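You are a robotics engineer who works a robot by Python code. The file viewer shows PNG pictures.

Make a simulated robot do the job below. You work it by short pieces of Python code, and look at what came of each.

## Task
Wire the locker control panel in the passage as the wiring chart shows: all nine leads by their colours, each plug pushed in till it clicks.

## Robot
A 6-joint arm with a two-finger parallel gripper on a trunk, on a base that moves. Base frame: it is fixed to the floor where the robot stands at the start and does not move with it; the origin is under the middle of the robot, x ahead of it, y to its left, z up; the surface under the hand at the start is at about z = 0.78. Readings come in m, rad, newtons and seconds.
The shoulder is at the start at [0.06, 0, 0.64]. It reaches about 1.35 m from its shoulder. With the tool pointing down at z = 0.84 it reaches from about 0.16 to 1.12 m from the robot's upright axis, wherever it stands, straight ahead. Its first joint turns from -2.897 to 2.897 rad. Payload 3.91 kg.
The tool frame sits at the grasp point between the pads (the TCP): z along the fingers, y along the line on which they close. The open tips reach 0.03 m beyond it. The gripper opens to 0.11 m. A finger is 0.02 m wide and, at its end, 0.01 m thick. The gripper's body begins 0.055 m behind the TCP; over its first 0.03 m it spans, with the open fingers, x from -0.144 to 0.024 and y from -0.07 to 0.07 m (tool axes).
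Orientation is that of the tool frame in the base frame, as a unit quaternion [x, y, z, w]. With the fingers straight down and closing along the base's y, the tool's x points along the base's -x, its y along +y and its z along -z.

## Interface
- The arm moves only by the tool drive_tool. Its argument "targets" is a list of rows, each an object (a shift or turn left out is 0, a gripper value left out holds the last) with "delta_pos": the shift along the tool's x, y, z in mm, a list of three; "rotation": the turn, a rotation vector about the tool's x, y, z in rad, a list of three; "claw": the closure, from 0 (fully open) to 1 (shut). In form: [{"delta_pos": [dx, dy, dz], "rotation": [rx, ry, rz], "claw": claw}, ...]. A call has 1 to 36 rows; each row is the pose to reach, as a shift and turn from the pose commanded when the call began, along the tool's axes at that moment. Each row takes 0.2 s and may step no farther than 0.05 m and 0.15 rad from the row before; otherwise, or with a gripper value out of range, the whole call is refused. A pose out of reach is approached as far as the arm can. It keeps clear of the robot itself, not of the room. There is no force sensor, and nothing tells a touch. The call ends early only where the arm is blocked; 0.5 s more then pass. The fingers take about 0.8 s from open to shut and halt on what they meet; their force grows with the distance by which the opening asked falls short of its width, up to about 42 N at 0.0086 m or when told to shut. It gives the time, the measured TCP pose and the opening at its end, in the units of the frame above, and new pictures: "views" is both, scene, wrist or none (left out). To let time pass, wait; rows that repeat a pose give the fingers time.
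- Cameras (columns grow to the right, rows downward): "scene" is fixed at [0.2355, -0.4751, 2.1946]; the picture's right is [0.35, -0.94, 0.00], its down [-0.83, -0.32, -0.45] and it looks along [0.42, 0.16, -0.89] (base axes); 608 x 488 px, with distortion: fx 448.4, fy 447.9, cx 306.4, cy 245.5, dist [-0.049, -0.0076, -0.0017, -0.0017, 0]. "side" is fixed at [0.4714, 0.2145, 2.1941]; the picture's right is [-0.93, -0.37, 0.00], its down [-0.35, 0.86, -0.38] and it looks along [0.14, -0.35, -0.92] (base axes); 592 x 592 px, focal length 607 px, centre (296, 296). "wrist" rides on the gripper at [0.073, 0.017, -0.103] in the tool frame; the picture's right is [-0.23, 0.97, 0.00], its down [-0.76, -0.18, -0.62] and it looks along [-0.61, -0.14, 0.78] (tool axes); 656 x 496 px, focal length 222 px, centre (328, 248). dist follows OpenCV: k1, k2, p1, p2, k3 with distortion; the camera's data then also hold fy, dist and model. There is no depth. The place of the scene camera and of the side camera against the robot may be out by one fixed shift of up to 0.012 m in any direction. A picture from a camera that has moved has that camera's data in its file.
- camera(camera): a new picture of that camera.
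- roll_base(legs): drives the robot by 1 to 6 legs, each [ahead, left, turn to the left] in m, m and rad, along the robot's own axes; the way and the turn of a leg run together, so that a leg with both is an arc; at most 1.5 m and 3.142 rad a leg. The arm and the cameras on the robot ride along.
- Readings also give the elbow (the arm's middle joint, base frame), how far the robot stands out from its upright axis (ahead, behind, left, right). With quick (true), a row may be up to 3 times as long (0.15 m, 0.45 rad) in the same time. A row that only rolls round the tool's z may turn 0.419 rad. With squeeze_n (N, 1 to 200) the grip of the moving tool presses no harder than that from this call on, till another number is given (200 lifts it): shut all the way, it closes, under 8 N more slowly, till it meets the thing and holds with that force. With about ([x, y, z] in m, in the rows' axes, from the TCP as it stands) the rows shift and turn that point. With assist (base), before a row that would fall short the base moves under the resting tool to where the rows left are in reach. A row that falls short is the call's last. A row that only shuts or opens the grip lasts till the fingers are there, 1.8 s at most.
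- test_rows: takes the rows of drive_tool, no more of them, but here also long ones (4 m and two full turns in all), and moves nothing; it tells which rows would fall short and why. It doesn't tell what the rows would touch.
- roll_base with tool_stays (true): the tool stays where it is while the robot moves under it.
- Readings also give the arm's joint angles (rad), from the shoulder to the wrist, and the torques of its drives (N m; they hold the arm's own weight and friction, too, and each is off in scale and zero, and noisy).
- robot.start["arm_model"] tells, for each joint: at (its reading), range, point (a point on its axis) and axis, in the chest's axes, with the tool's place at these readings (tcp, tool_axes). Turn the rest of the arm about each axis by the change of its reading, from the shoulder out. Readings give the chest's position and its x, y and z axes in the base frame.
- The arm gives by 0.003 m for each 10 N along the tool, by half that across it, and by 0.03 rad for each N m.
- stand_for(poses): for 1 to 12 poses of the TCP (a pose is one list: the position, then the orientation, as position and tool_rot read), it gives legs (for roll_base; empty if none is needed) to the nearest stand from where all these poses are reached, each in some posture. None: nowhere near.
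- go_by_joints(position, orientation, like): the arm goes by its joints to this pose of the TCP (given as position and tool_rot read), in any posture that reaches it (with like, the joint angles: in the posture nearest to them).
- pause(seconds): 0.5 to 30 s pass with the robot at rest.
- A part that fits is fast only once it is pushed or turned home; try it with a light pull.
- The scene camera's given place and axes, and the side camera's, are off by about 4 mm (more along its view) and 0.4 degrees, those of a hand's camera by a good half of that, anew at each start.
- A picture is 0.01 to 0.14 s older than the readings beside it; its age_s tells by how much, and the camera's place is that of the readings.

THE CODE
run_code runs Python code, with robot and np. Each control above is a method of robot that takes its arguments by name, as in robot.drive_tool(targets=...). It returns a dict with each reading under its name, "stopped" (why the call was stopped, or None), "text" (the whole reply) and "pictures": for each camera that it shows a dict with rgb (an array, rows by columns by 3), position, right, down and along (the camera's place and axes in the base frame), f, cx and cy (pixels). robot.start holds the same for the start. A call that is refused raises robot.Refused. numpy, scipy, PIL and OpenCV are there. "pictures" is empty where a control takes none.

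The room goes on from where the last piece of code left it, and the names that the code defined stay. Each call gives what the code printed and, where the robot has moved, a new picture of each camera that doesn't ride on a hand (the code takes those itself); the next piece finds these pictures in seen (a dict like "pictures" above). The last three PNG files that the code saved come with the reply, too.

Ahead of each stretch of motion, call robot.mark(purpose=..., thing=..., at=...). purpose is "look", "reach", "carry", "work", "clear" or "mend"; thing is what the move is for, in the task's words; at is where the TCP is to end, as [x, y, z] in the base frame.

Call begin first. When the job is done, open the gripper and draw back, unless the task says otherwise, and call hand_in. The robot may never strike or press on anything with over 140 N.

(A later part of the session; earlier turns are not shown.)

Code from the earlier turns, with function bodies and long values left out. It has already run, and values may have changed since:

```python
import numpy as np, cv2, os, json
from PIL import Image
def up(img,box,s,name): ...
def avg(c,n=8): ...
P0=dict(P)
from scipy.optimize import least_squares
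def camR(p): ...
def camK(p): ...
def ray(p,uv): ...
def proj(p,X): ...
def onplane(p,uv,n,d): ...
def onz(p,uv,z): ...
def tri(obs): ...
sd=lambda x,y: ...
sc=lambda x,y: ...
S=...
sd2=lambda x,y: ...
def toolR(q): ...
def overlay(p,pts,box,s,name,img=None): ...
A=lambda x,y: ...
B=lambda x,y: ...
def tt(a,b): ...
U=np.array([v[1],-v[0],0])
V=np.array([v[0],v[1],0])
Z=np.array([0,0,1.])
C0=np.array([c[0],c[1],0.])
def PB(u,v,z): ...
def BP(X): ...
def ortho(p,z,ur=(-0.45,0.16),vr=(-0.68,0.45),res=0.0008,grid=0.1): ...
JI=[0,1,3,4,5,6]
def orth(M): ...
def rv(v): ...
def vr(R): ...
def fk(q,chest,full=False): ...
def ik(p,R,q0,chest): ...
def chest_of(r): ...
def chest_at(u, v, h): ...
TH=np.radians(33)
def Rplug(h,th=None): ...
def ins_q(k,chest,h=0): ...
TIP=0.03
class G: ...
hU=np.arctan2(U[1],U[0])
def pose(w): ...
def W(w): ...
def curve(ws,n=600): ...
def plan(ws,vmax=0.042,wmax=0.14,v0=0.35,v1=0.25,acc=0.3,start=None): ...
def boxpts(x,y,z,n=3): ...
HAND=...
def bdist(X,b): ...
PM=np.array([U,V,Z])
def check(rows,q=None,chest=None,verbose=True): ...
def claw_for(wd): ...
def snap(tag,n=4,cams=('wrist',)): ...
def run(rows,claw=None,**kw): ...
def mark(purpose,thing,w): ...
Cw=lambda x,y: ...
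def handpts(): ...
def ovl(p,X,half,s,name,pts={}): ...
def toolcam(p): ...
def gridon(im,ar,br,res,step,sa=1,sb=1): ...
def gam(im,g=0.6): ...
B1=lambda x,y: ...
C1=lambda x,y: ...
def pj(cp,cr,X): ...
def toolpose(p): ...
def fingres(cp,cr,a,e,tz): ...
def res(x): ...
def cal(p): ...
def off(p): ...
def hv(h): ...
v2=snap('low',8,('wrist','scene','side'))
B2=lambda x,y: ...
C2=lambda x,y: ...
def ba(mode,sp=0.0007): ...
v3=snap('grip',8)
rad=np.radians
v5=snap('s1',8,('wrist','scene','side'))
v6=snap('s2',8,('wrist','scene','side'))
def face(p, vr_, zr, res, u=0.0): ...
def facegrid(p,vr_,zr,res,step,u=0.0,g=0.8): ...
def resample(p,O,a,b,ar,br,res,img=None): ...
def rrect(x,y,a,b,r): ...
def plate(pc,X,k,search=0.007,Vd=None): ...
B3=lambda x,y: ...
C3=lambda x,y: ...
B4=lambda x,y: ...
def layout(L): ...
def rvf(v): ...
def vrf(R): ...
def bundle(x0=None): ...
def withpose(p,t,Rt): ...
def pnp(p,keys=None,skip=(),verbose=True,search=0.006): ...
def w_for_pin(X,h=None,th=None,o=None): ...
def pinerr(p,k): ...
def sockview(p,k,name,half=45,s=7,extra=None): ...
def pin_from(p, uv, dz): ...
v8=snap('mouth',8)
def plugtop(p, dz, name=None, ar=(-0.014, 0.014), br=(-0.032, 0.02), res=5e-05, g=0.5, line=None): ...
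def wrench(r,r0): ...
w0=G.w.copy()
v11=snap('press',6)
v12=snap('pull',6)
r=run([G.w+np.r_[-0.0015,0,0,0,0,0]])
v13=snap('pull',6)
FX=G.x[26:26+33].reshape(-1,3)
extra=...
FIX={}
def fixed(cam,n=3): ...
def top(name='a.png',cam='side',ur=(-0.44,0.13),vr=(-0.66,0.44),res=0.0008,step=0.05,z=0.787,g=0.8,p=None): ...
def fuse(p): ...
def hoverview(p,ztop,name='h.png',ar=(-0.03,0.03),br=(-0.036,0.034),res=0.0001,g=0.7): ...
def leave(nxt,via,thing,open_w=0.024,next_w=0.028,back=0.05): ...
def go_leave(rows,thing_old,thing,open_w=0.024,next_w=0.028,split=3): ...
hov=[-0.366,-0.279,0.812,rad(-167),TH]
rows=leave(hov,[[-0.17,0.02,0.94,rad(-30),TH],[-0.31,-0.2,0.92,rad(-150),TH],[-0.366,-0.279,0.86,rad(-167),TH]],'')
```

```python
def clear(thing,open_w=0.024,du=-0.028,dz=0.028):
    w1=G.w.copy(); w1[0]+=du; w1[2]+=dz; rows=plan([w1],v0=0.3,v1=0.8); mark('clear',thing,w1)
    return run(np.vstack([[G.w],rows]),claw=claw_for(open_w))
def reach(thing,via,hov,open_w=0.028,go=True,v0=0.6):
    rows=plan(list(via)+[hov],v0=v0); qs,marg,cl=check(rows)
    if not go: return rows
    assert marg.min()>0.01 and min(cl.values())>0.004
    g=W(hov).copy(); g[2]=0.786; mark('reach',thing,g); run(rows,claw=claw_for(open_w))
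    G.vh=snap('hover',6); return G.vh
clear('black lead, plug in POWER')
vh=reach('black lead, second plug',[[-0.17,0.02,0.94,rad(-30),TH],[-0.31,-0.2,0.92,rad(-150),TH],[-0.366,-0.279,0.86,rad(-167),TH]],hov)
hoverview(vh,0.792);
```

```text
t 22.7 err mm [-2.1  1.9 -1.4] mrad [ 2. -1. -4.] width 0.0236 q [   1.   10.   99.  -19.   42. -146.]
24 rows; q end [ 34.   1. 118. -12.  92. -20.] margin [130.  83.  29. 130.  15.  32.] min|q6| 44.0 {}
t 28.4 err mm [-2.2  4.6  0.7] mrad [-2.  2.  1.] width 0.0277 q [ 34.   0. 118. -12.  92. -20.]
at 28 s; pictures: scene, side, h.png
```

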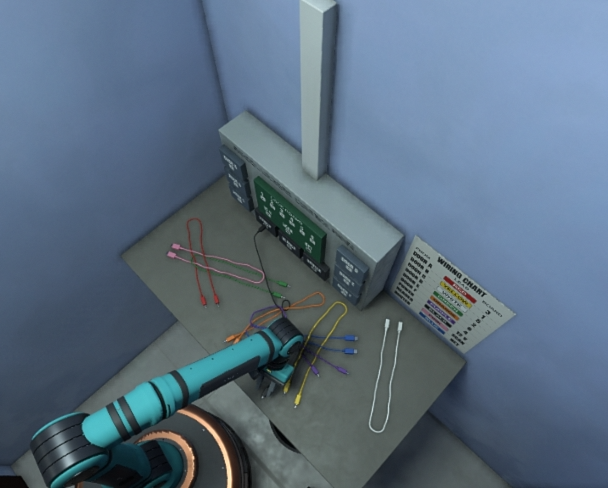

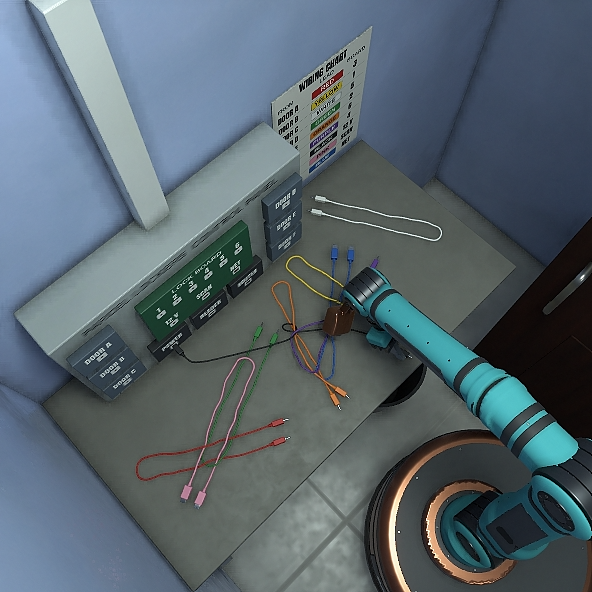

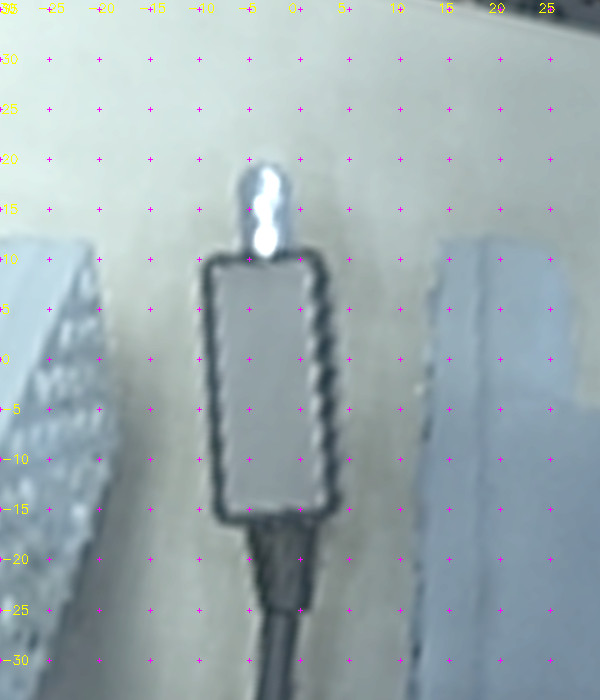

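```python
def hpx(px): 
    O,f,rt,h=G.hv; return O+(px[0]*0.0001-0.03)*rt+(0.036-px[1]*0.0001)*f
def grip(fpx,rpx,lead=0.0153,zt=0.7880,zaxis=0.7860,go=True):
    Xf,Xr=BP(hpx(fpx)),BP(hpx(rpx)); d=Xf-Xr; h=np.arctan2(d[1],d[0]); h=G.w[3]+(h-G.w[3]+np.pi)%(2*np.pi)-np.pi
    t,Rt=G.vh['pose']; o=PM@(t-G.vh['cmd'][0]); o=np.r_[0.5*(o[:2]+G.oc[:2]),G.oc[2]] 
    g=Xf-lead*hv(h); g[2]=zt; wg=np.r_[g-o,h,TH,0]; print('plug',Xf,'heading',round(np.degrees(h),1),'len',round(np.linalg.norm(d)*1000,1))
    wm=wg.copy(); wm[2]=wg[2]+0.6*(G.w[2]-wg[2])
    rows=plan([wm,wg],vmax=0.016,wmax=0.08,v1=0.3); qs,marg,cl=check(rows)
    if not go: return
    r=run(np.vstack([rows,[wg]]),claw=[G.claw]*len(rows)+[1.0])
    G.vg=p=snap('grip',6); t,Rt=fuse(p); G.dz=zaxis-BP(t+TIP*Rt[:,2])[2]; print('dz',round(G.dz*1000,2),'cam/read z',(off(p)[2]*1000).round(1),((p['r']['position'][2]-G.p[2])*1000).round(1))
    return p
def held(p,top=0.005,name='g.png'):
    im=np.hstack([plugtop(p,G.dz+top,br=(-0.034,0.016),res=0.00008),plugtop(p,G.dz,br=(-0.034,0.016),res=0.00008)]); Image.fromarray(im).save(name)
def setpin(fwd,right=0.0):
    Rl=Rplug(0).T; G.pin=np.array([0,0,TIP])+Rl@(fwd/1000*U-right/1000*V+G.dz*Z)
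vg=grip((262,252),(275,523)); held(vg)
```

```text
plug [-0.3777 -0.2824  0.792 ] heading -164.3 len 27.1
4 rows; q end [ 34.   2. 119. -13.  89. -21.] margin [130.  85.  28. 151.  24. 151.] min|q6| 89.0 {('copper', 'table'): 19}
t 30.1 err mm [-1.4  1.7  3. ] mrad [-1.  5.  2.] width 0.0119 q [ 33.   2. 119. -13.  89. -21.]
dz -3.27 cam/read z 3.8 3.0
at 30 s; pictures: scene, side, g.png
```

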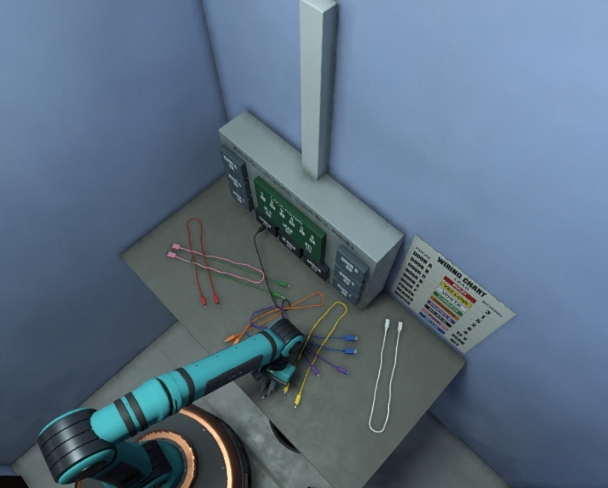

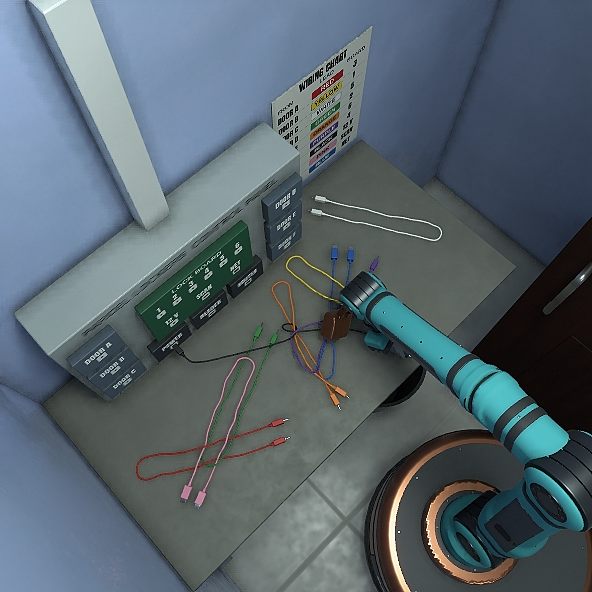

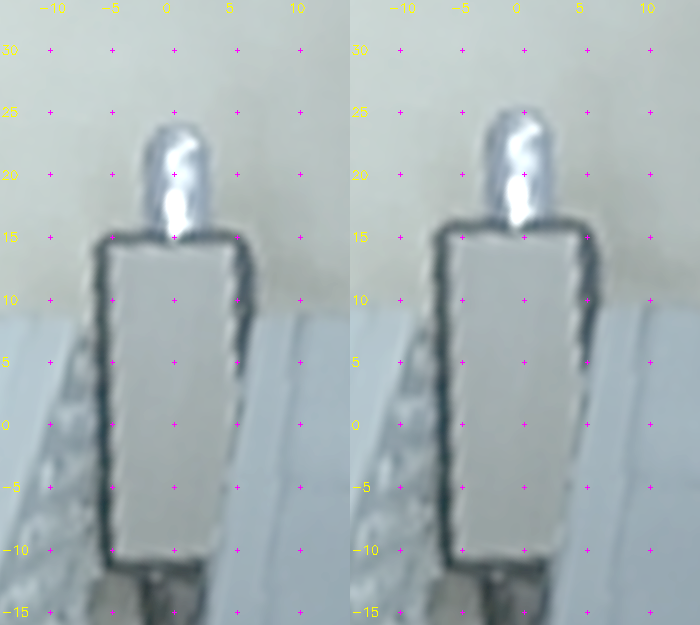

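```python
print(wrench(vg['r'],vh['r']),wrench(v3['r'],v2['wrist']['r']))
def rect(p,z,ar,br,res=0.0001):
    pc=dict(p); pc['position']=G.cp; pc['right'],pc['down'],pc['along']=G.cr; Rl=Rplug(0).T
    return resample(pc,np.array([0,0,TIP])+z*(Rl@Z),-Rl@V,-Rl@U,ar,br,res).astype(float).mean(2)
def dip(prof,x0,res,lo,hi):
    x=x0+(np.arange(len(prof))+.5)*res; m=(x>lo)&(x<hi); i=np.flatnonzero(m)[prof[m].argmin()]; a,b,c=np.polyfit(x[i-4:i+5],prof[i-4:i+5],2); return -b/2/a
for n,p in (('first',v3),('s2',v6['wrist']),('second',vg)):
    im=rect(p,0.003,(-0.01,0.01),(-0.02,0.016)); 
    l=[dip(im[a:a+80].mean(0),-10,0.1,-7.5,-4.5) for a in (60,140,220)]; f=dip(im[:,55:72].mean(1),-20,0.1,-17,-13.5); b=dip(im[:,55:72].mean(1),-20,0.1,9.5,13)
    print(n,np.round(l,2),round(-f,2),round(b-f,2))
```

```text
[-0.4 -0.   0.4] [-0.9 -1.   0.2]
first [-5.94 -5.73 -5.73] 15.41 26.42
s2 [-5.78 -5.81 -5.87] 15.68 26.77
second [-5.65 -5.55 -5.43] 14.66 26.22
at 30 s; pictures: none, as the robot has not moved
```

```python
def carry(thing,k,via,gap=0.005,go=True,h=0.0,lift=0.055):
    ws_=w_for_pin(G.S[k]-gap*U); ws_[3]+=h; w1=ws_.copy(); w1[0]-=0.045; w1[2]+=0.003
    w0=G.w.copy(); w0[2]+=lift
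    rows=plan([w0]+list(via)+[w1,ws_],v1=0.12,acc=0.28); qs,marg,cl=check(rows)
    if not go: return rows
    assert marg.min()>0.01 and min(cl.values())>0.003
    mark('carry',thing,ws_); run(rows); return measure(k)
def measure(k,skip=(),name='m.png'):
    p=G.vm=snap('mouth',6); pnp(p,skip=skip); G.e=pinerr(p,k)
    a=plugtop(p,G.dz,br=(-0.040,0.016),res=0.00008,line=k); b=np.array(Image.fromarray(gam(p['rgb'][:330],0.7)).resize((int(656*700/330),700),Image.LANCZOS))[:,200:1200]
    Image.fromarray(np.hstack([a,b])).save(name); return p
setpin(25.4,-0.3)
vm=carry('black lead, second plug to 12 V','12V',[[-0.30,-0.2,0.90,rad(-135),TH],[-0.16,0.0,0.955,rad(-35),TH]])
```

```text
25 rows; q end [   4.    9.   92.  -15.   49. -153.] margin [131.  83.  29. 130.  19.  19.] min|q6| 49.0 {('copper', 'table'): 33, ('cam', 'panel'): 15}
t 35.8 err mm [-1.5  1.9  0. ] mrad [4. 2. 2.] width 0.0119 q [   4.    9.   92.  -14.   49. -153.]
pnp {'B': (0.11, np.float64(9.8)), '12V': (0.11, np.float64(9.9)), 'SCAN': (0.11, np.float64(9.9)), '1': (0.1, np.float64(9.7)), '2': (0.12, np.float64(9.7))} px [-0.09  0.02  0.21 -0.04  0.08 -0.04  0.05 -0.06 -0.15  0.09] d [ 0.5 -0.5  0.4] [-4.1 -3.3 -1.5] true-cmd [-0.4  1.7  0.8] [0.2 3.8 1.5]
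pin - socket (u,v,z) mm [-4.17  0.47 -0.72] tool turn mrad [0.2 3.8 1.5]
face at 29.57
at 36 s; pictures: scene, side, m.png
```

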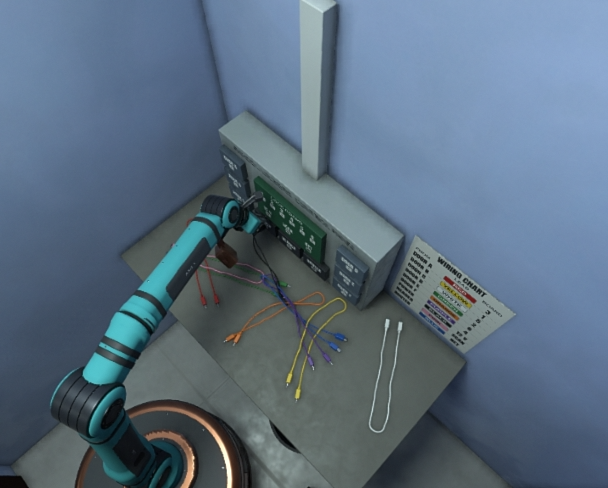

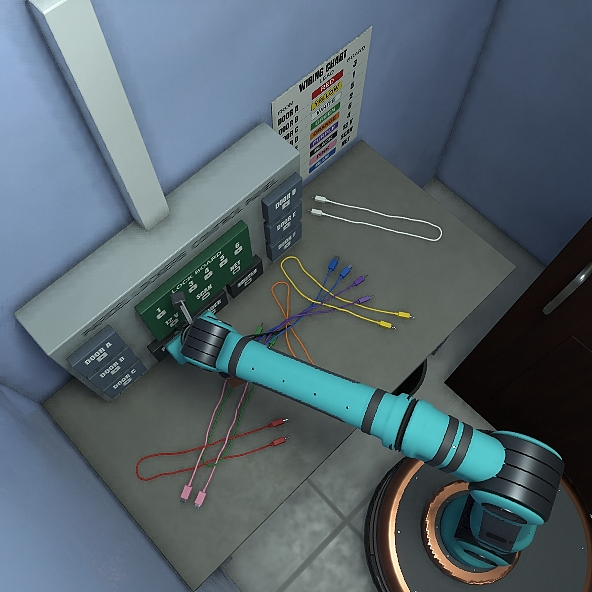

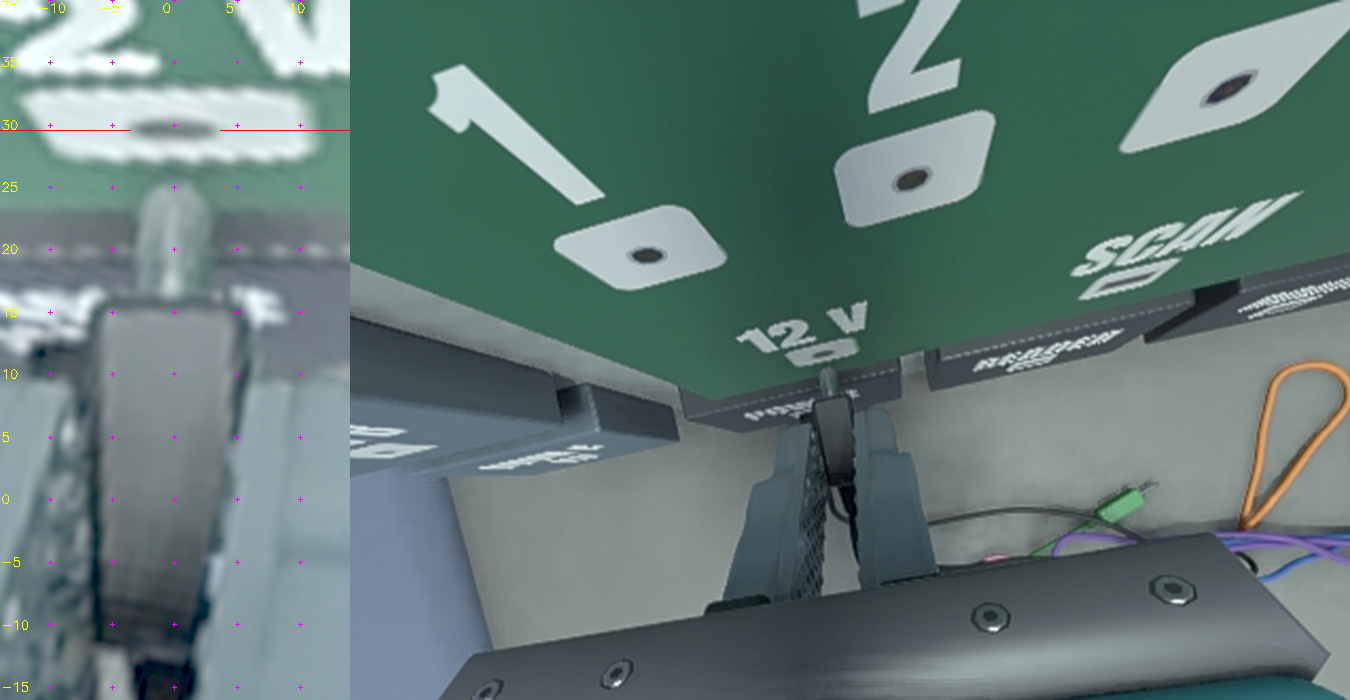

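```python
def du(w,d): return w+np.r_[d,0,0,0,0,0]
def feed(thing,k,depth=0.0048,dv=0.0,dzz=0.0,L=0.0096):
    e=G.e; w0=G.w.copy(); G.r0=G.vm['r']; w0[1]-=e[1]-dv; w0[2]-=e[2]-dzz; G.wmouth=du(w0,-e[0])
    mark('work',thing,du(G.wmouth,L))
    rows=[du(G.wmouth,d) for d in (min(-0.0015,e[0]*0.55),0.0,depth*0.5,depth)]
    r=run(rows); return state(k)
def state(k):
    p=G.vs=snap('in',4); pnp(p,skip=(k,),verbose=False); e=pinerr(p,k); G.F=wrench(p['r'],G.r0); print('   force',G.F,list(p['obs'])); return e
def home(k,e,L,extra=0.006):
    w=G.w.copy(); w[1]+=np.clip(G.F[1]*0.00012,-0.0006,0.0006); w[2]+=np.clip(G.F[2]*0.00018,-0.0008,0.0008)
    d0=w[0]-G.wmouth[0]; n=int(np.ceil((L+extra-d0)/0.003)); r=run([du(w,(L+extra-d0)*(i+1)/n) for i in range(n)]); e=state(k); G.vhome=G.vs; return e
def pull(k,e_home):
    # back off by the arm's deflection, plus about 4 N
    defl=(G.w[0]-G.wmouth[0])-e_home[0]; r=run([du(G.w,-defl*0.7),du(G.w,-defl-0.0016)]); e=state(k); return e
def show2(k,top=0.005): Image.fromarray(np.hstack([plugtop(p,G.dz+top,br=(-0.026,0.016),res=0.00008,line=k) for p in (G.vhome,G.vs)])).save('m.png')
def plug_in(thing,k,L,dv=0.0,dzz=0.0,top=0.005):
    e=feed(thing,k,dv=dv,dzz=dzz,L=L)
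    if e[0]<0.0019: print('NOT ENTERED'); Image.fromarray(plugtop(G.vs,G.dz,br=(-0.04,0.016),res=0.00008,line=k)).save('m.png'); return False
    eh=home(k,e,L)
    if eh[0]<L-0.0009: print('NOT HOME'); show2(k,top); return False
    ep=pull(k,eh); show2(k,top); ok=abs(ep[0]-eh[0])<0.0004; print('holds' if ok else 'MOVED'); return ok
setpin(25.3,0.0); G.e=pinerr(vm,'12V')
ok=plug_in('push black plug into 12 V','12V',0.0095)
```

```text
pin - socket (u,v,z) mm [-4.27  0.17 -0.72] tool turn mrad [0.2 3.8 1.5]
t 37.0 err mm [-2.4  1.4  0.7] mrad [4. 9. 4.] width 0.0119 q [   4.    9.   91.  -14.   49. -154.]
pin - socket (u,v,z) mm [ 2.63 -0.04  0.13] tool turn mrad [0.7 9.7 2.6]
   force [-3.5  1.6 -1.9] ['B', 'SCAN', '1', '2', '3']
t 38.3 err mm [-6.8  1.1  0.9] mrad [ 2. 15.  0.] width 0.0119 q [   4.   10.   90.  -14.   50. -154.]
pin - socket (u,v,z) mm [ 9.75 -0.11 -0.04] tool turn mrad [-3.  15.6 -1.8]
   force [-16.9  -3.   -0.4] ['SCAN', '1', '2', '3']
t 38.9 err mm [0.3 1.1 0.4] mrad [-0.  6. -1.] width 0.0119 q [   4.   10.   90.  -14.   49. -153.]
pin - socket (u,v,z) mm [ 9.77 -0.13  0.02] tool turn mrad [-4.4  2.6 -3.1]
   force [ 0.9 -2.   0.3] ['SCAN', '1', '2', '3']
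face at 15.48
face at 15.51
holds
at 39 s; pictures: scene, side, m.png
```

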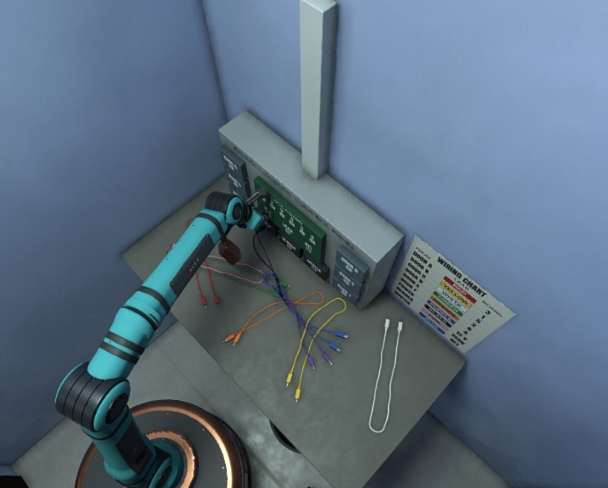

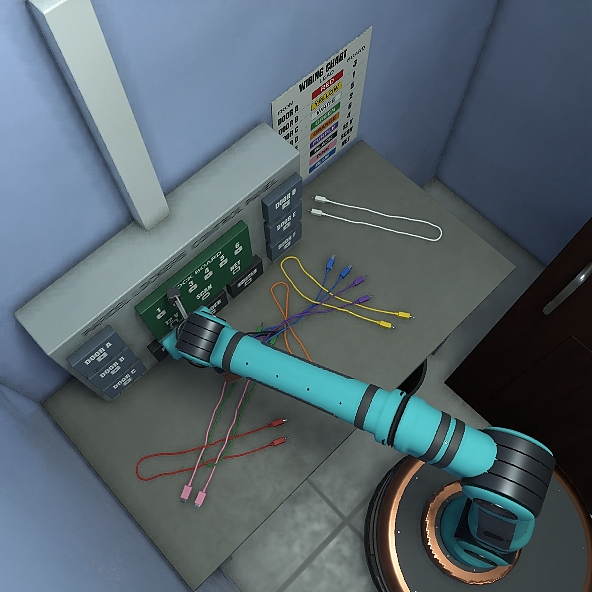

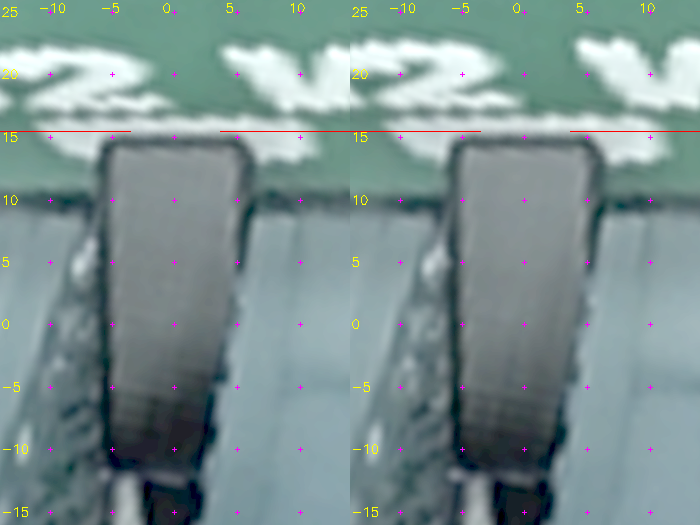

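```python
def pull(k,e_home):
    defl=(G.w[0]-G.wmouth[0])-e_home[0]; r=run([du(G.w,-defl*0.7),du(G.w,-defl-0.0026)]); e=state(k); return e
run([du(G.w,-0.0012)]); e=state('12V')
if e[0]>0.0093:
    G.done.add('12V'); clear('black lead, plug in 12 V',du=-0.05,dz=0.035)
top('a.png',ur=(-0.42,0.06),vr=(-0.46,0.14),res=0.0005,step=0.05); top('b.png','scene',ur=(-0.42,0.06),vr=(-0.46,0.14),res=0.0005,step=0.05);
```

```text
t 39.3 err mm [ 1.6  1.6 -0.5] mrad [ 1. -1. -1.] width 0.0119 q [   4.   10.   91.  -15.   49. -153.]
pin - socket (u,v,z) mm [9.64 0.06 0.19] tool turn mrad [-0.7 -3.6 -2.3]
   force [ 8.  -2.4  0.9] ['B', 'SCAN', '1', '2', '3']
t 41.8 err mm [-0.4  1.5  0.1] mrad [-0.  6. -1.] width 0.0237 q [   2.    5.   93.  -15.   52. -152.]
at 42 s; pictures: scene, side, a.png, b.png
```

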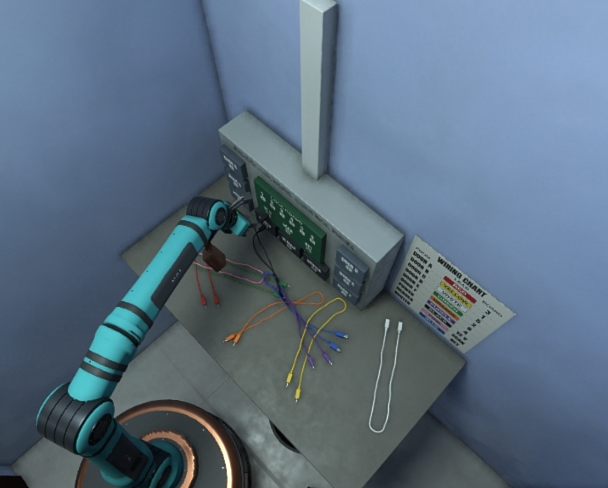

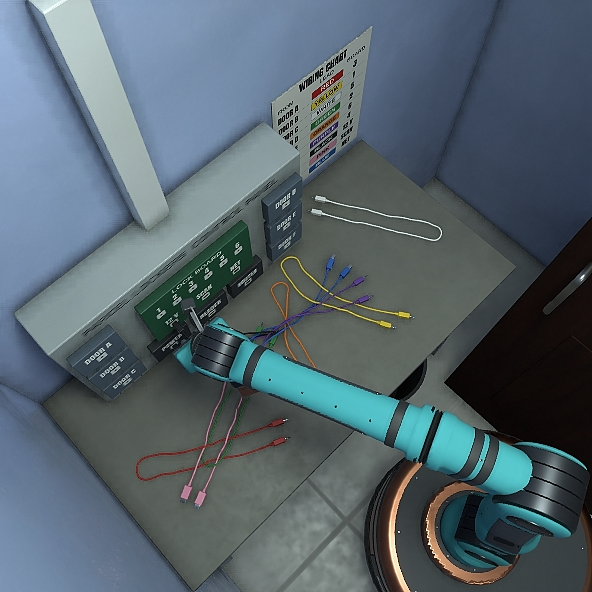

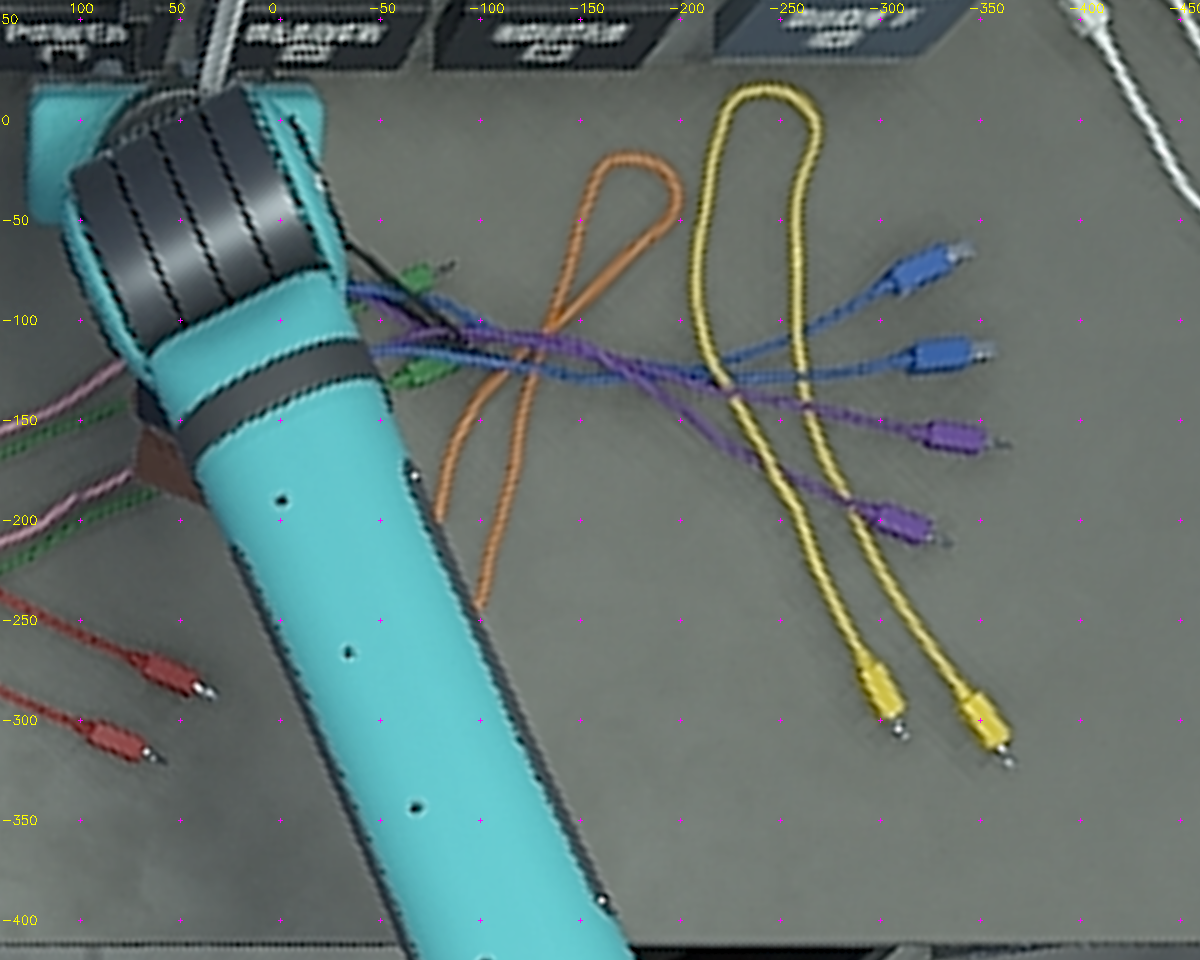

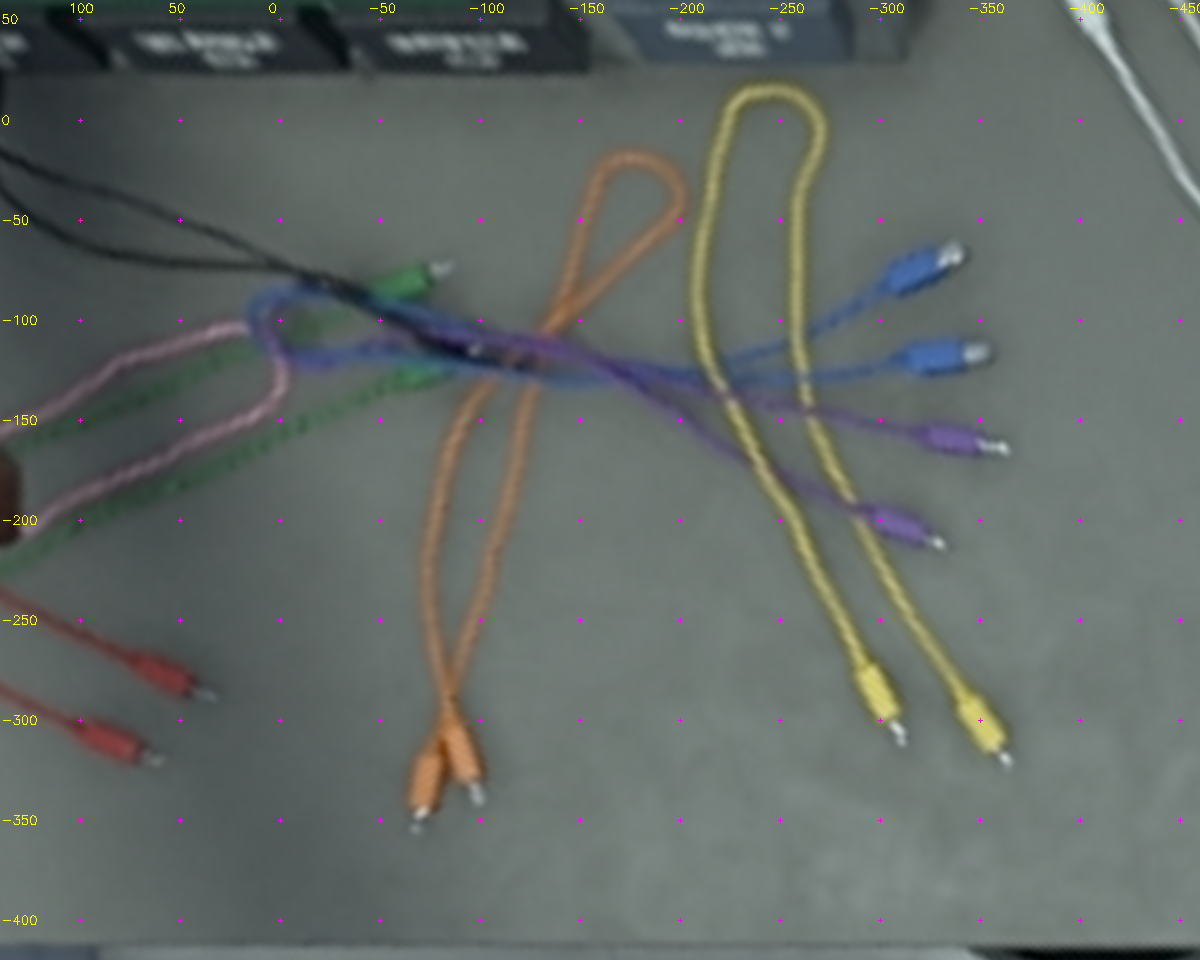

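```python
def base_uvh(r=None):
    x,y,h=(r or G.r)['robot x, y, heading']; b=BP([x,y,0]); return b[0],b[1],h-hU
def w_of(p,R,href):
    # inverse of pose()
    s=least_squares(lambda a:vr(pose([0,0,0,*a])[1].T@R),[href,G.w[4],0]); return np.r_[BP(p+TIP*R[:,2]),s.x]
def roll(du_,dv_,dh=0.0,stays=False):
    x,y,h=G.r['robot x, y, heading']; d=rv([0,0,-h])@(du_*U+dv_*V); old=G.r
    r=robot.roll_base(legs=[[float(d[0]),float(d[1]),float(dh)]],**({'tool_stays':True} if stays else {})); G.r=r; print(r['stopped'],r['t'],'base',np.round(base_uvh(),3))
    p=snap('base',4); ta,Ra=toolpose(p); t=(ta+np.array(r['position']))/2; Rt=rv(0.5*vr(toolR(r['tool_rot'])@Ra.T))@Ra
    dyaw=r['robot x, y, heading'][2]-h
    Rn=G.R if stays else rv([0,0,dyaw])@G.R
    print('moved',(PM@(t-PM.T@G.oc-G.p)*1000).round(1),'rot left',(PM@vr(Rt@Rn.T)*1000).round(1))
    G.p=t-PM.T@G.oc; G.R=Rn; G.w=w_of(G.p,G.R,G.w[3]); return r
hovb=[-0.075,-0.319,0.812,rad(-69),TH]
mark('reach','blue lead, first plug',[-0.075,-0.319,0.786,rad(-69),TH])
roll(0,-0.05)
print({k:round(np.degrees(ins_q(k,chest_of(G.r))[5])) for k in ['ROUTER','NET','6']})
rows=reach('',[[-0.11,-0.12,0.95,rad(-45),TH],[-0.08,-0.31,0.87,rad(-69),TH]],hovb,go=False)
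```

```text
None 43.0 base [-0.845 -0.231  0.421]
moved [  2.2 -50.1  -1.1] rot left [ 0.6  6.7 -1.3]
{'ROUTER': -168, 'NET': -166, '6': -169}
13 rows; q end [ 24.  11. 105. -37.  57. -91.] margin [140.  87.  42. 127.  53.  25.] min|q6| 52.0 {('body', 'panel'): 19}
at 43 s; pictures: scene, side
```

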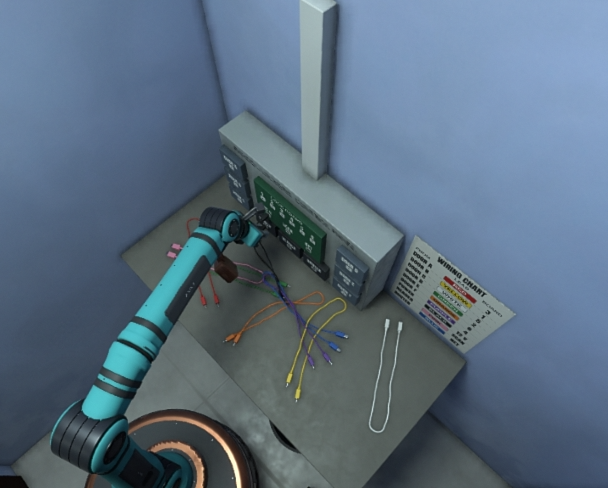

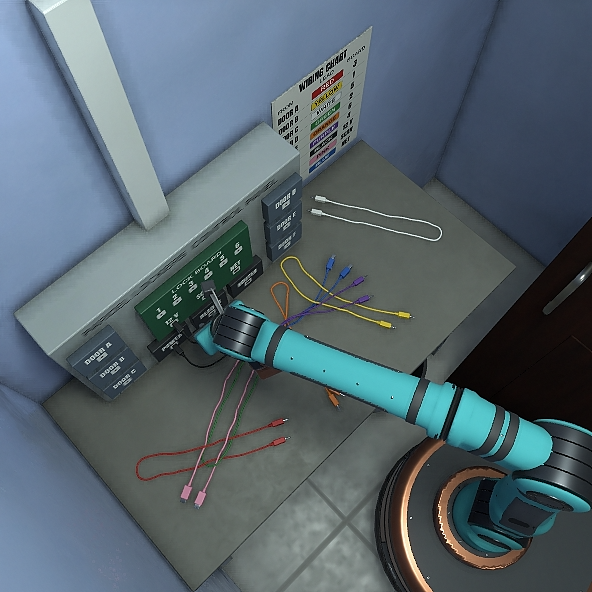

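```python
vh=reach('blue lead, first plug',[[-0.11,-0.12,0.95,rad(-45),TH],[-0.08,-0.31,0.87,rad(-69),TH]],[-0.075,-0.319,0.815,rad(-69),TH],open_w=0.034)
hoverview(vh,0.792); up(gam(vh['rgb'],0.8),(190,110,470,290),4,'a.png')
```

```text
13 rows; q end [ 24.  11. 105. -37.  57. -92.] margin [140.  87.  42. 127.  53.  25.] min|q6| 52.0 {('body', 'panel'): 19}
t 45.9 err mm [-3.6  4.1  1.9] mrad [ 2.  4. -2.] width 0.0339 q [ 23.  10. 106. -37.  58. -92.]
at 46 s; pictures: scene, side, h.png, a.png
```

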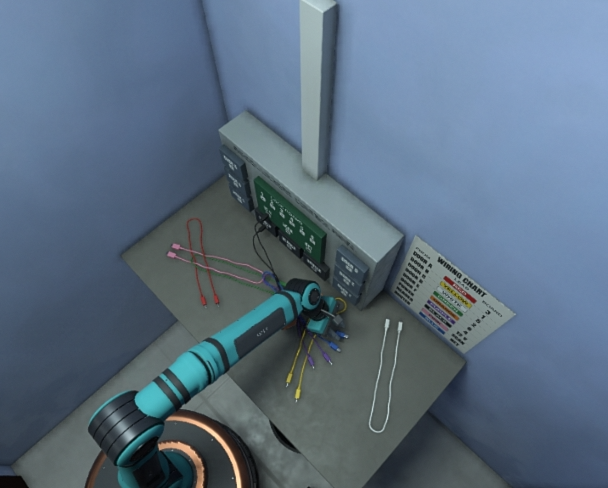

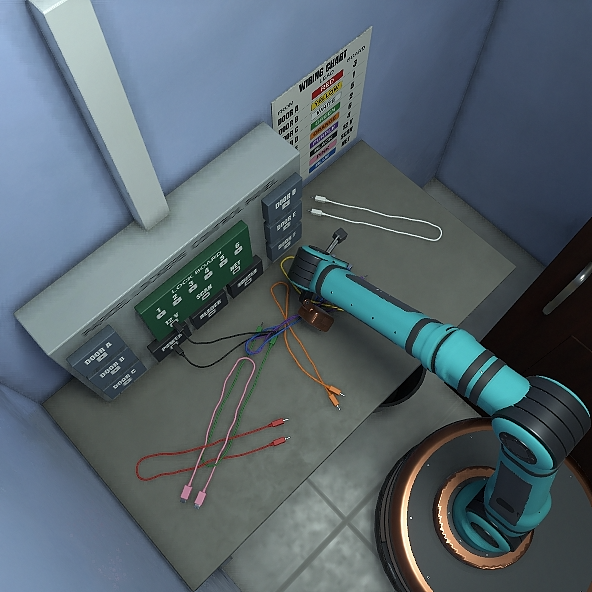

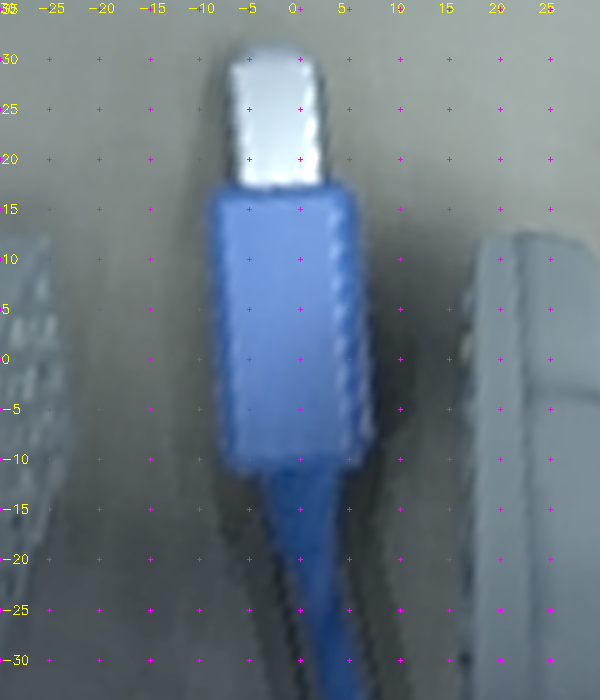

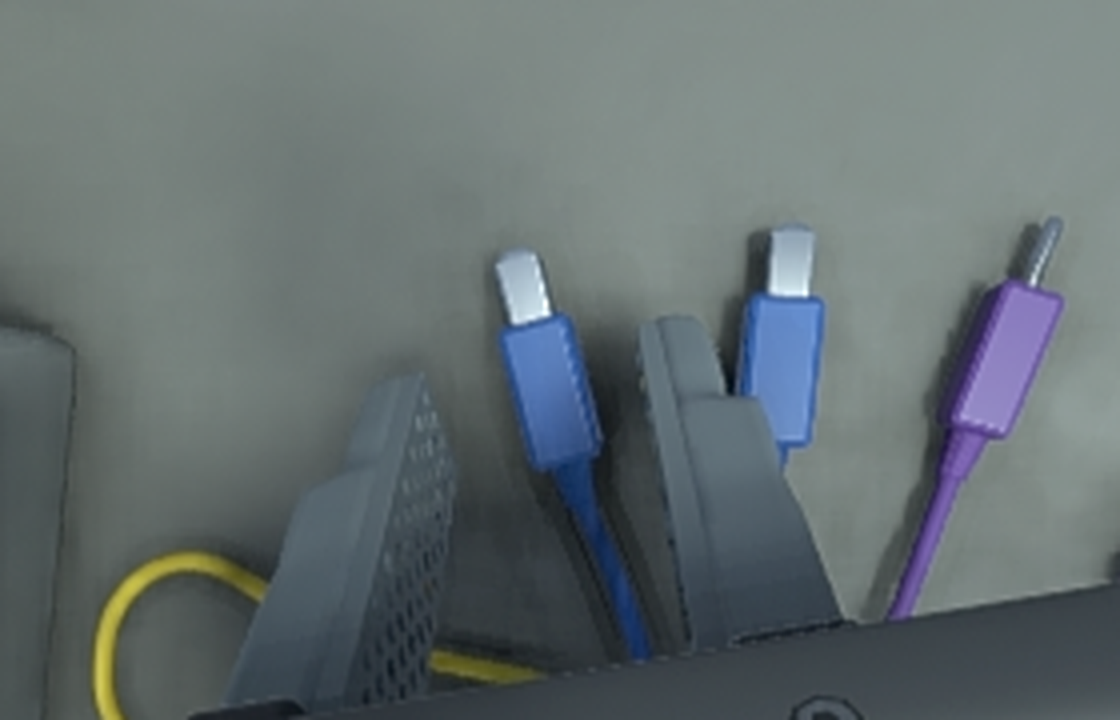

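```python
tc=dict(vh); tc['position']=G.cp; tc['right'],tc['down'],tc['along']=G.cr
for uv in [(305,617),(1003,503),(221,735),(1112,617)]: print('rail',onplane(tc,(uv[0]/2,uv[1]/2),[1,0,0],0.024))
ar,br=(-0.045,0.045),(-0.06,0.04)
Image.fromarray(gridon(gam(resample(tc,np.array([0.0096,0,0]),[0,1,0],[0,0,1],ar,br,0.00014)),ar,br,0.00014,0.01)).save('a.png')
Image.fromarray(np.hstack([top(None,p=cal(v5['wrist']),ur=(-0.12,-0.02),vr=(-0.41,-0.31),res=0.0002,step=0.01,z=0.792),top(None,p=withpose(vh,*vh['pose']),ur=(-0.14,-0.04),vr=(-0.38,-0.28),res=0.0002,step=0.01,z=0.795)])).save('b.png')
pnp(vh)
```

```text
rail [ 0.024  -0.0525 -0.0568]
rail [ 0.024   0.0541 -0.057 ]
rail [ 0.024  -0.052  -0.0756]
rail [ 0.024   0.054  -0.0748]
pnp {'F': (0.08, np.float64(9.7))} px [ 0.   -0.01] d [ 0.2 -1.4 -0.7] [-0.1  0.5 -0.7] true-cmd [-3.3  2.6  2. ] [ 4.6  3.9 -2.8]
at 46 s; pictures: a.png, b.png
```

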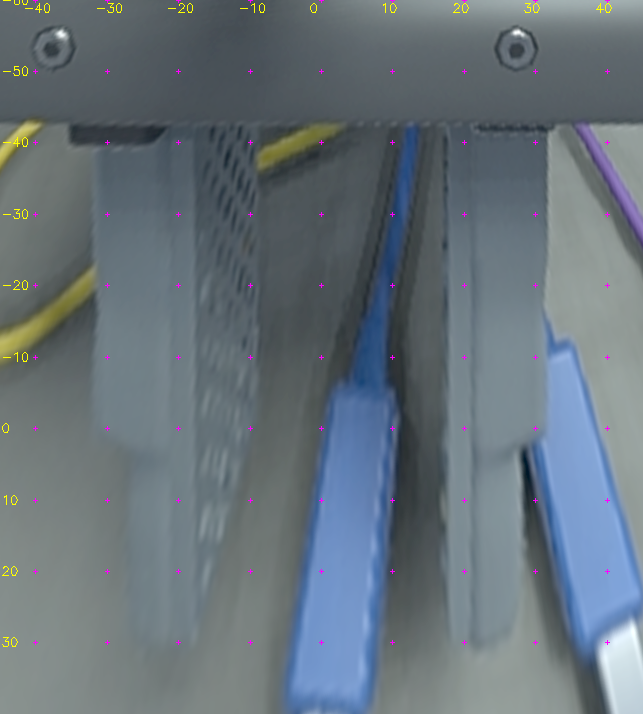

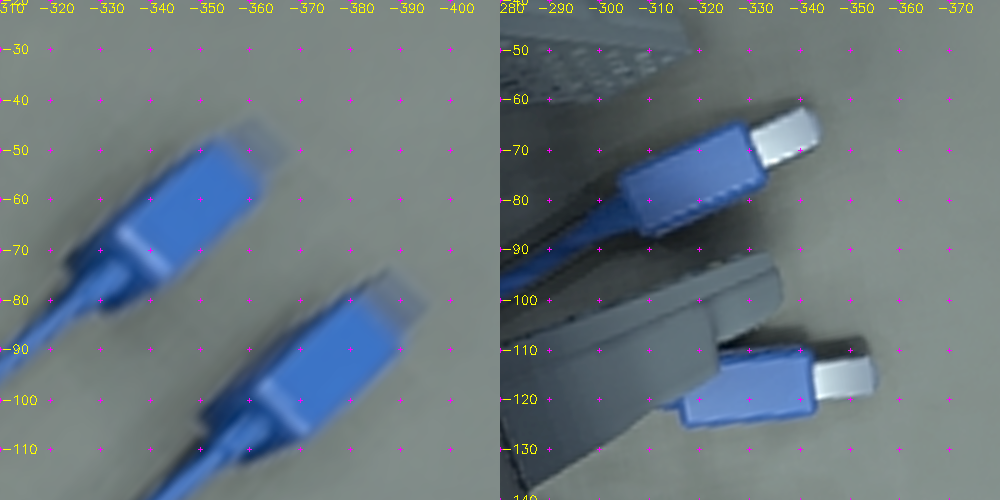

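```python
HAND['body']=np.vstack([boxpts((-0.026,0.024),(-0.055,0.055),(-0.076,-0.055)),boxpts((-0.026,0.024),(-0.06,0.06),(-0.12,-0.076))])
def minz(rows,pts): 
    return np.array([min((pose(w)[0]+pts@pose(w)[1].T)[:,2])+G.oc[2]-G.ztab for w in rows])*1000
hb=rad(-66.5); Xf=BP(hpx((281,186))); 
t,Rt=vh['pose']; Xf=np.array([-0.0693,-0.3312,0.7885]); g=Xf+0.0115*hv(hb); o=np.array([-0.0025,0.002,G.oc[2]+0.0003])
thn=rad(-12); wg=np.r_[g-o,hb,thn,0]; wm=wg.copy(); wm[2]+=0.02
rows=plan([wm,wg],vmax=0.016,v1=0.2); check(rows)
mark('mend','blue lead, rolled plug: tip it flat',wg)
r=run(np.vstack([rows]),claw=np.linspace(G.claw,claw_for(0.022),len(rows)))
p=snap('nose',4); pnp(p); up(gam(p['rgb'],0.8),(230,130,410,290),4,'a.png'); print(BP(p['pose'][0]+TIP*p['pose'][1][:,2]),g)
```

```text
9 rows; q end [  38.   20.   92.   10.   75. -131.] margin [126.  95.  42. 130.  40.  41.] min|q6| 57.0 {('body', 'panel'): 11, ('wrist', 'panel'): 26, ('arm', 'panel'): 7}
t 48.1 err mm [-2.2  0.3  0.6] mrad [4. 6. 0.] width 0.0222 q [  38.   19.   93.   10.   76. -131.]
no plates
[-0.0646 -0.343   0.7878] [-0.0647 -0.3417  0.7885]
at 48 s; pictures: scene, side, a.png
```

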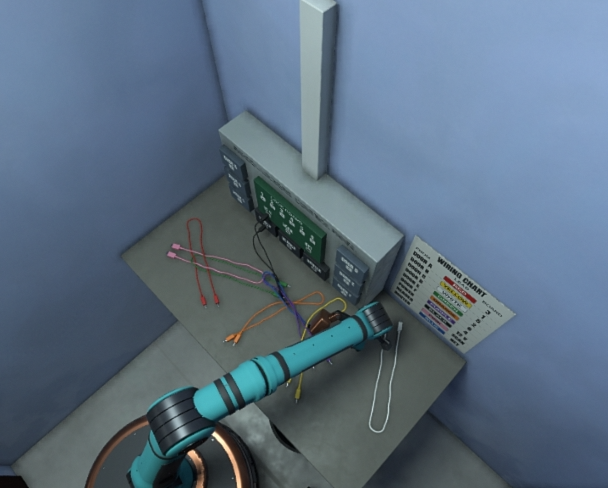

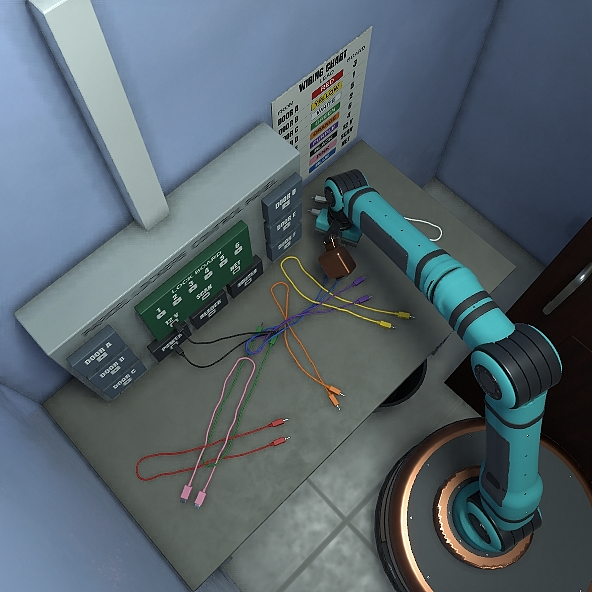

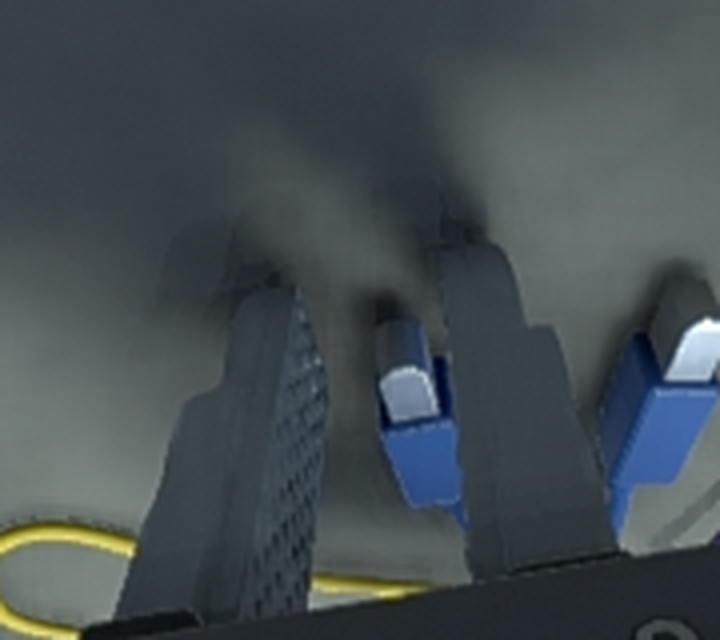

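```python
t,Rt=fuse(p); pc=withpose(p,t,Rt); tipc=BP(t+TIP*Rt[:,2])
for uv,z in [((417,424),0.7955),((403,367),0.7935),((435,505),0.7955)]:
    X=BP(onz(pc,(230+uv[0]/4,130+uv[1]/4),z))-tipc; print('along',round(X@hv(hb)*1000,1),'left',round(X@hv(hb+np.pi/2)*1000,1))
print(tipc)
def fingers(wd): return np.array([[x,s*(wd/2+t_),z] for x in (-0.01,0.01) for s in (-1,1) for t_,z in ((0.0088,0.03),(0,0.03),(0.0145,0.002))])
Rg=G.R.copy(); f_=PM.T@hv(hb); l_=np.cross(Z,f_); tipw=G.p+TIP*Rg[:,2]+PM.T@G.oc
body=np.array([Rg.T@(tipw+a*f_+b*l_+(c+G.ztab-tipw[2])*Z-(G.p+PM.T@G.oc)) for a in (-0.0115,-0.0385) for b in (-0.0062,0.0062) for c in (0.0003,0.0157)])
h2=rad(-48); f2=PM.T@hv(h2); Rend=rv(np.cross(f2,Z)*rad(4))@rv(f2*rad(56))@Rplug(h2,thn)
tipend=np.array([-0.058,-0.348,0.7932])-G.oc; wend=w_of(PB(*tipend)-TIP*Rend[:,2],Rend,h2); print(wend)
w1=G.w.copy(); w1[2]+=0.003; w2=(G.w+wend)/2; w2[2]=wend[2]+0.002; w2[3]=wend[3]
rows=plan([w1,w2,wend],wmax=0.12,v1=0.2); check(rows)
print('finger',minz(rows,fingers(0.008)).round(1)); print('plug',minz(rows,body).round(1)); print('copper',minz(rows,HAND['copper']).round(0),'body',minz(rows,HAND['body']).round(0))
pe,Re=pose(wend); print([BP(x).round(3) for x in (pe+Re@[0,0.055,-0.055],pe+Re@[-0.144,0.085,-0.08])])
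```

```text
along -18.4 left -1.6
along -6.1 left -1.9
along -42.7 left -0.2
[-0.0642 -0.3428  0.7879]
[-0.0567 -0.3493  0.7918 -0.7347 -0.085   0.9738]
12 rows; q end [  50.   16.  108.   65.   64. -202.] margin [114.  99.  39.  99.  41. -30.] min|q6| 62.0 {('copper', 'table'): 7, ('body', 'panel'): 14, ('body', 'table'): 13, ('wrist', 'panel'): 31, ('arm', 'panel'): 29}
finger [7.8 8.4 8.5 8.4 7.9 7.1 6.1 5.  3.9 2.9 2.4 2.1]
plug [2.  2.6 2.9 2.9 2.7 2.3 1.9 1.4 1.1 1.  1.  1. ]
copper [133. 128. 120. 111.  99.  85.  69.  52.  35.  20.  11.   8.] body [87. 85. 81. 76. 70. 62. 53. 42. 31. 22. 17. 14.]
[array([-0.119, -0.429,  0.794]), array([-0.256, -0.37 ,  0.79 ])]
at 48 s; pictures: none, as the robot has not moved
```

```python
pch=withpose(vh,*vh['pose']); Hh=lambda x,y:(190+x/4,110+y/4); Nn=lambda x,y:(230+x/4,130+y/4)
for n,a,b in [('b2 front-left top',Hh(752,294),Nn(655,384)),('b2 rear-right top',Hh(810,444),Nn(680,482)),('b1 front-left top',Hh(501,331),Nn(383,431)),('b1 rear-left top',Hh(536,471),Nn(410,507)),('b1 nose',Hh(517,250),Nn(403,367))]:
    X,e=tri([(pch,a),(pc,b)]); print(n,BP(X),e)
print('nose bottom',BP(onz(pc,Nn(397,320),0.7822)),'body bottom right',BP(onz(pc,Nn(443,358),0.780)))
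q0=np.array(G.r['joint angles'])[JI]; ch=chest_of(G.r)
for hd_ in (-66,-75,-85,-95):
    for ph in (52,56):
        f2=PM.T@hv(rad(hd_)); Rend=rv(np.cross(f2,Z)*rad(4))@rv(f2*rad(ph))@Rplug(rad(hd_),thn)
        q,e=ik(PB(-0.05,-0.38,0.793)-TIP*Rend[:,2],Rend,q0,ch); print(hd_,ph,np.degrees(q).round())
```

```text
b2 front-left top [-0.1109 -0.3423  0.7963] [0.4, 0.4]
b2 rear-right top [-0.1267 -0.3174  0.7964] [0.6, 0.6]
b1 front-left top [-0.0663 -0.3283  0.7995] [0.1, 0.1]
b1 rear-left top [-0.0764 -0.3035  0.7963] [0.1, 0.1]
b1 nose [-0.0669 -0.3432  0.7992] [0.1, 0.1]
nose bottom [-0.0679 -0.3385  0.7822] body bottom right [-0.0787 -0.3287  0.78  ]
-66 52 [  50.   13.  112.   67.   49. -191.]
-66 56 [  51.   13.  113.   73.   50. -197.]
-75 52 [  48.   10.  114.   70.   41. -188.]
-75 56 [  49.   11.  116.   77.   42. -195.]
-85 52 [  46.    8.  117.   74.   31. -184.]
-85 56 [  47.    8.  119.   84.   32. -194.]
-95 52 [  44.    7.  119.   77.   21. -179.]
-95 56 [  44.    7.  121.   91.   22. -194.]
at 48 s; pictures: none, as the robot has not moved
```

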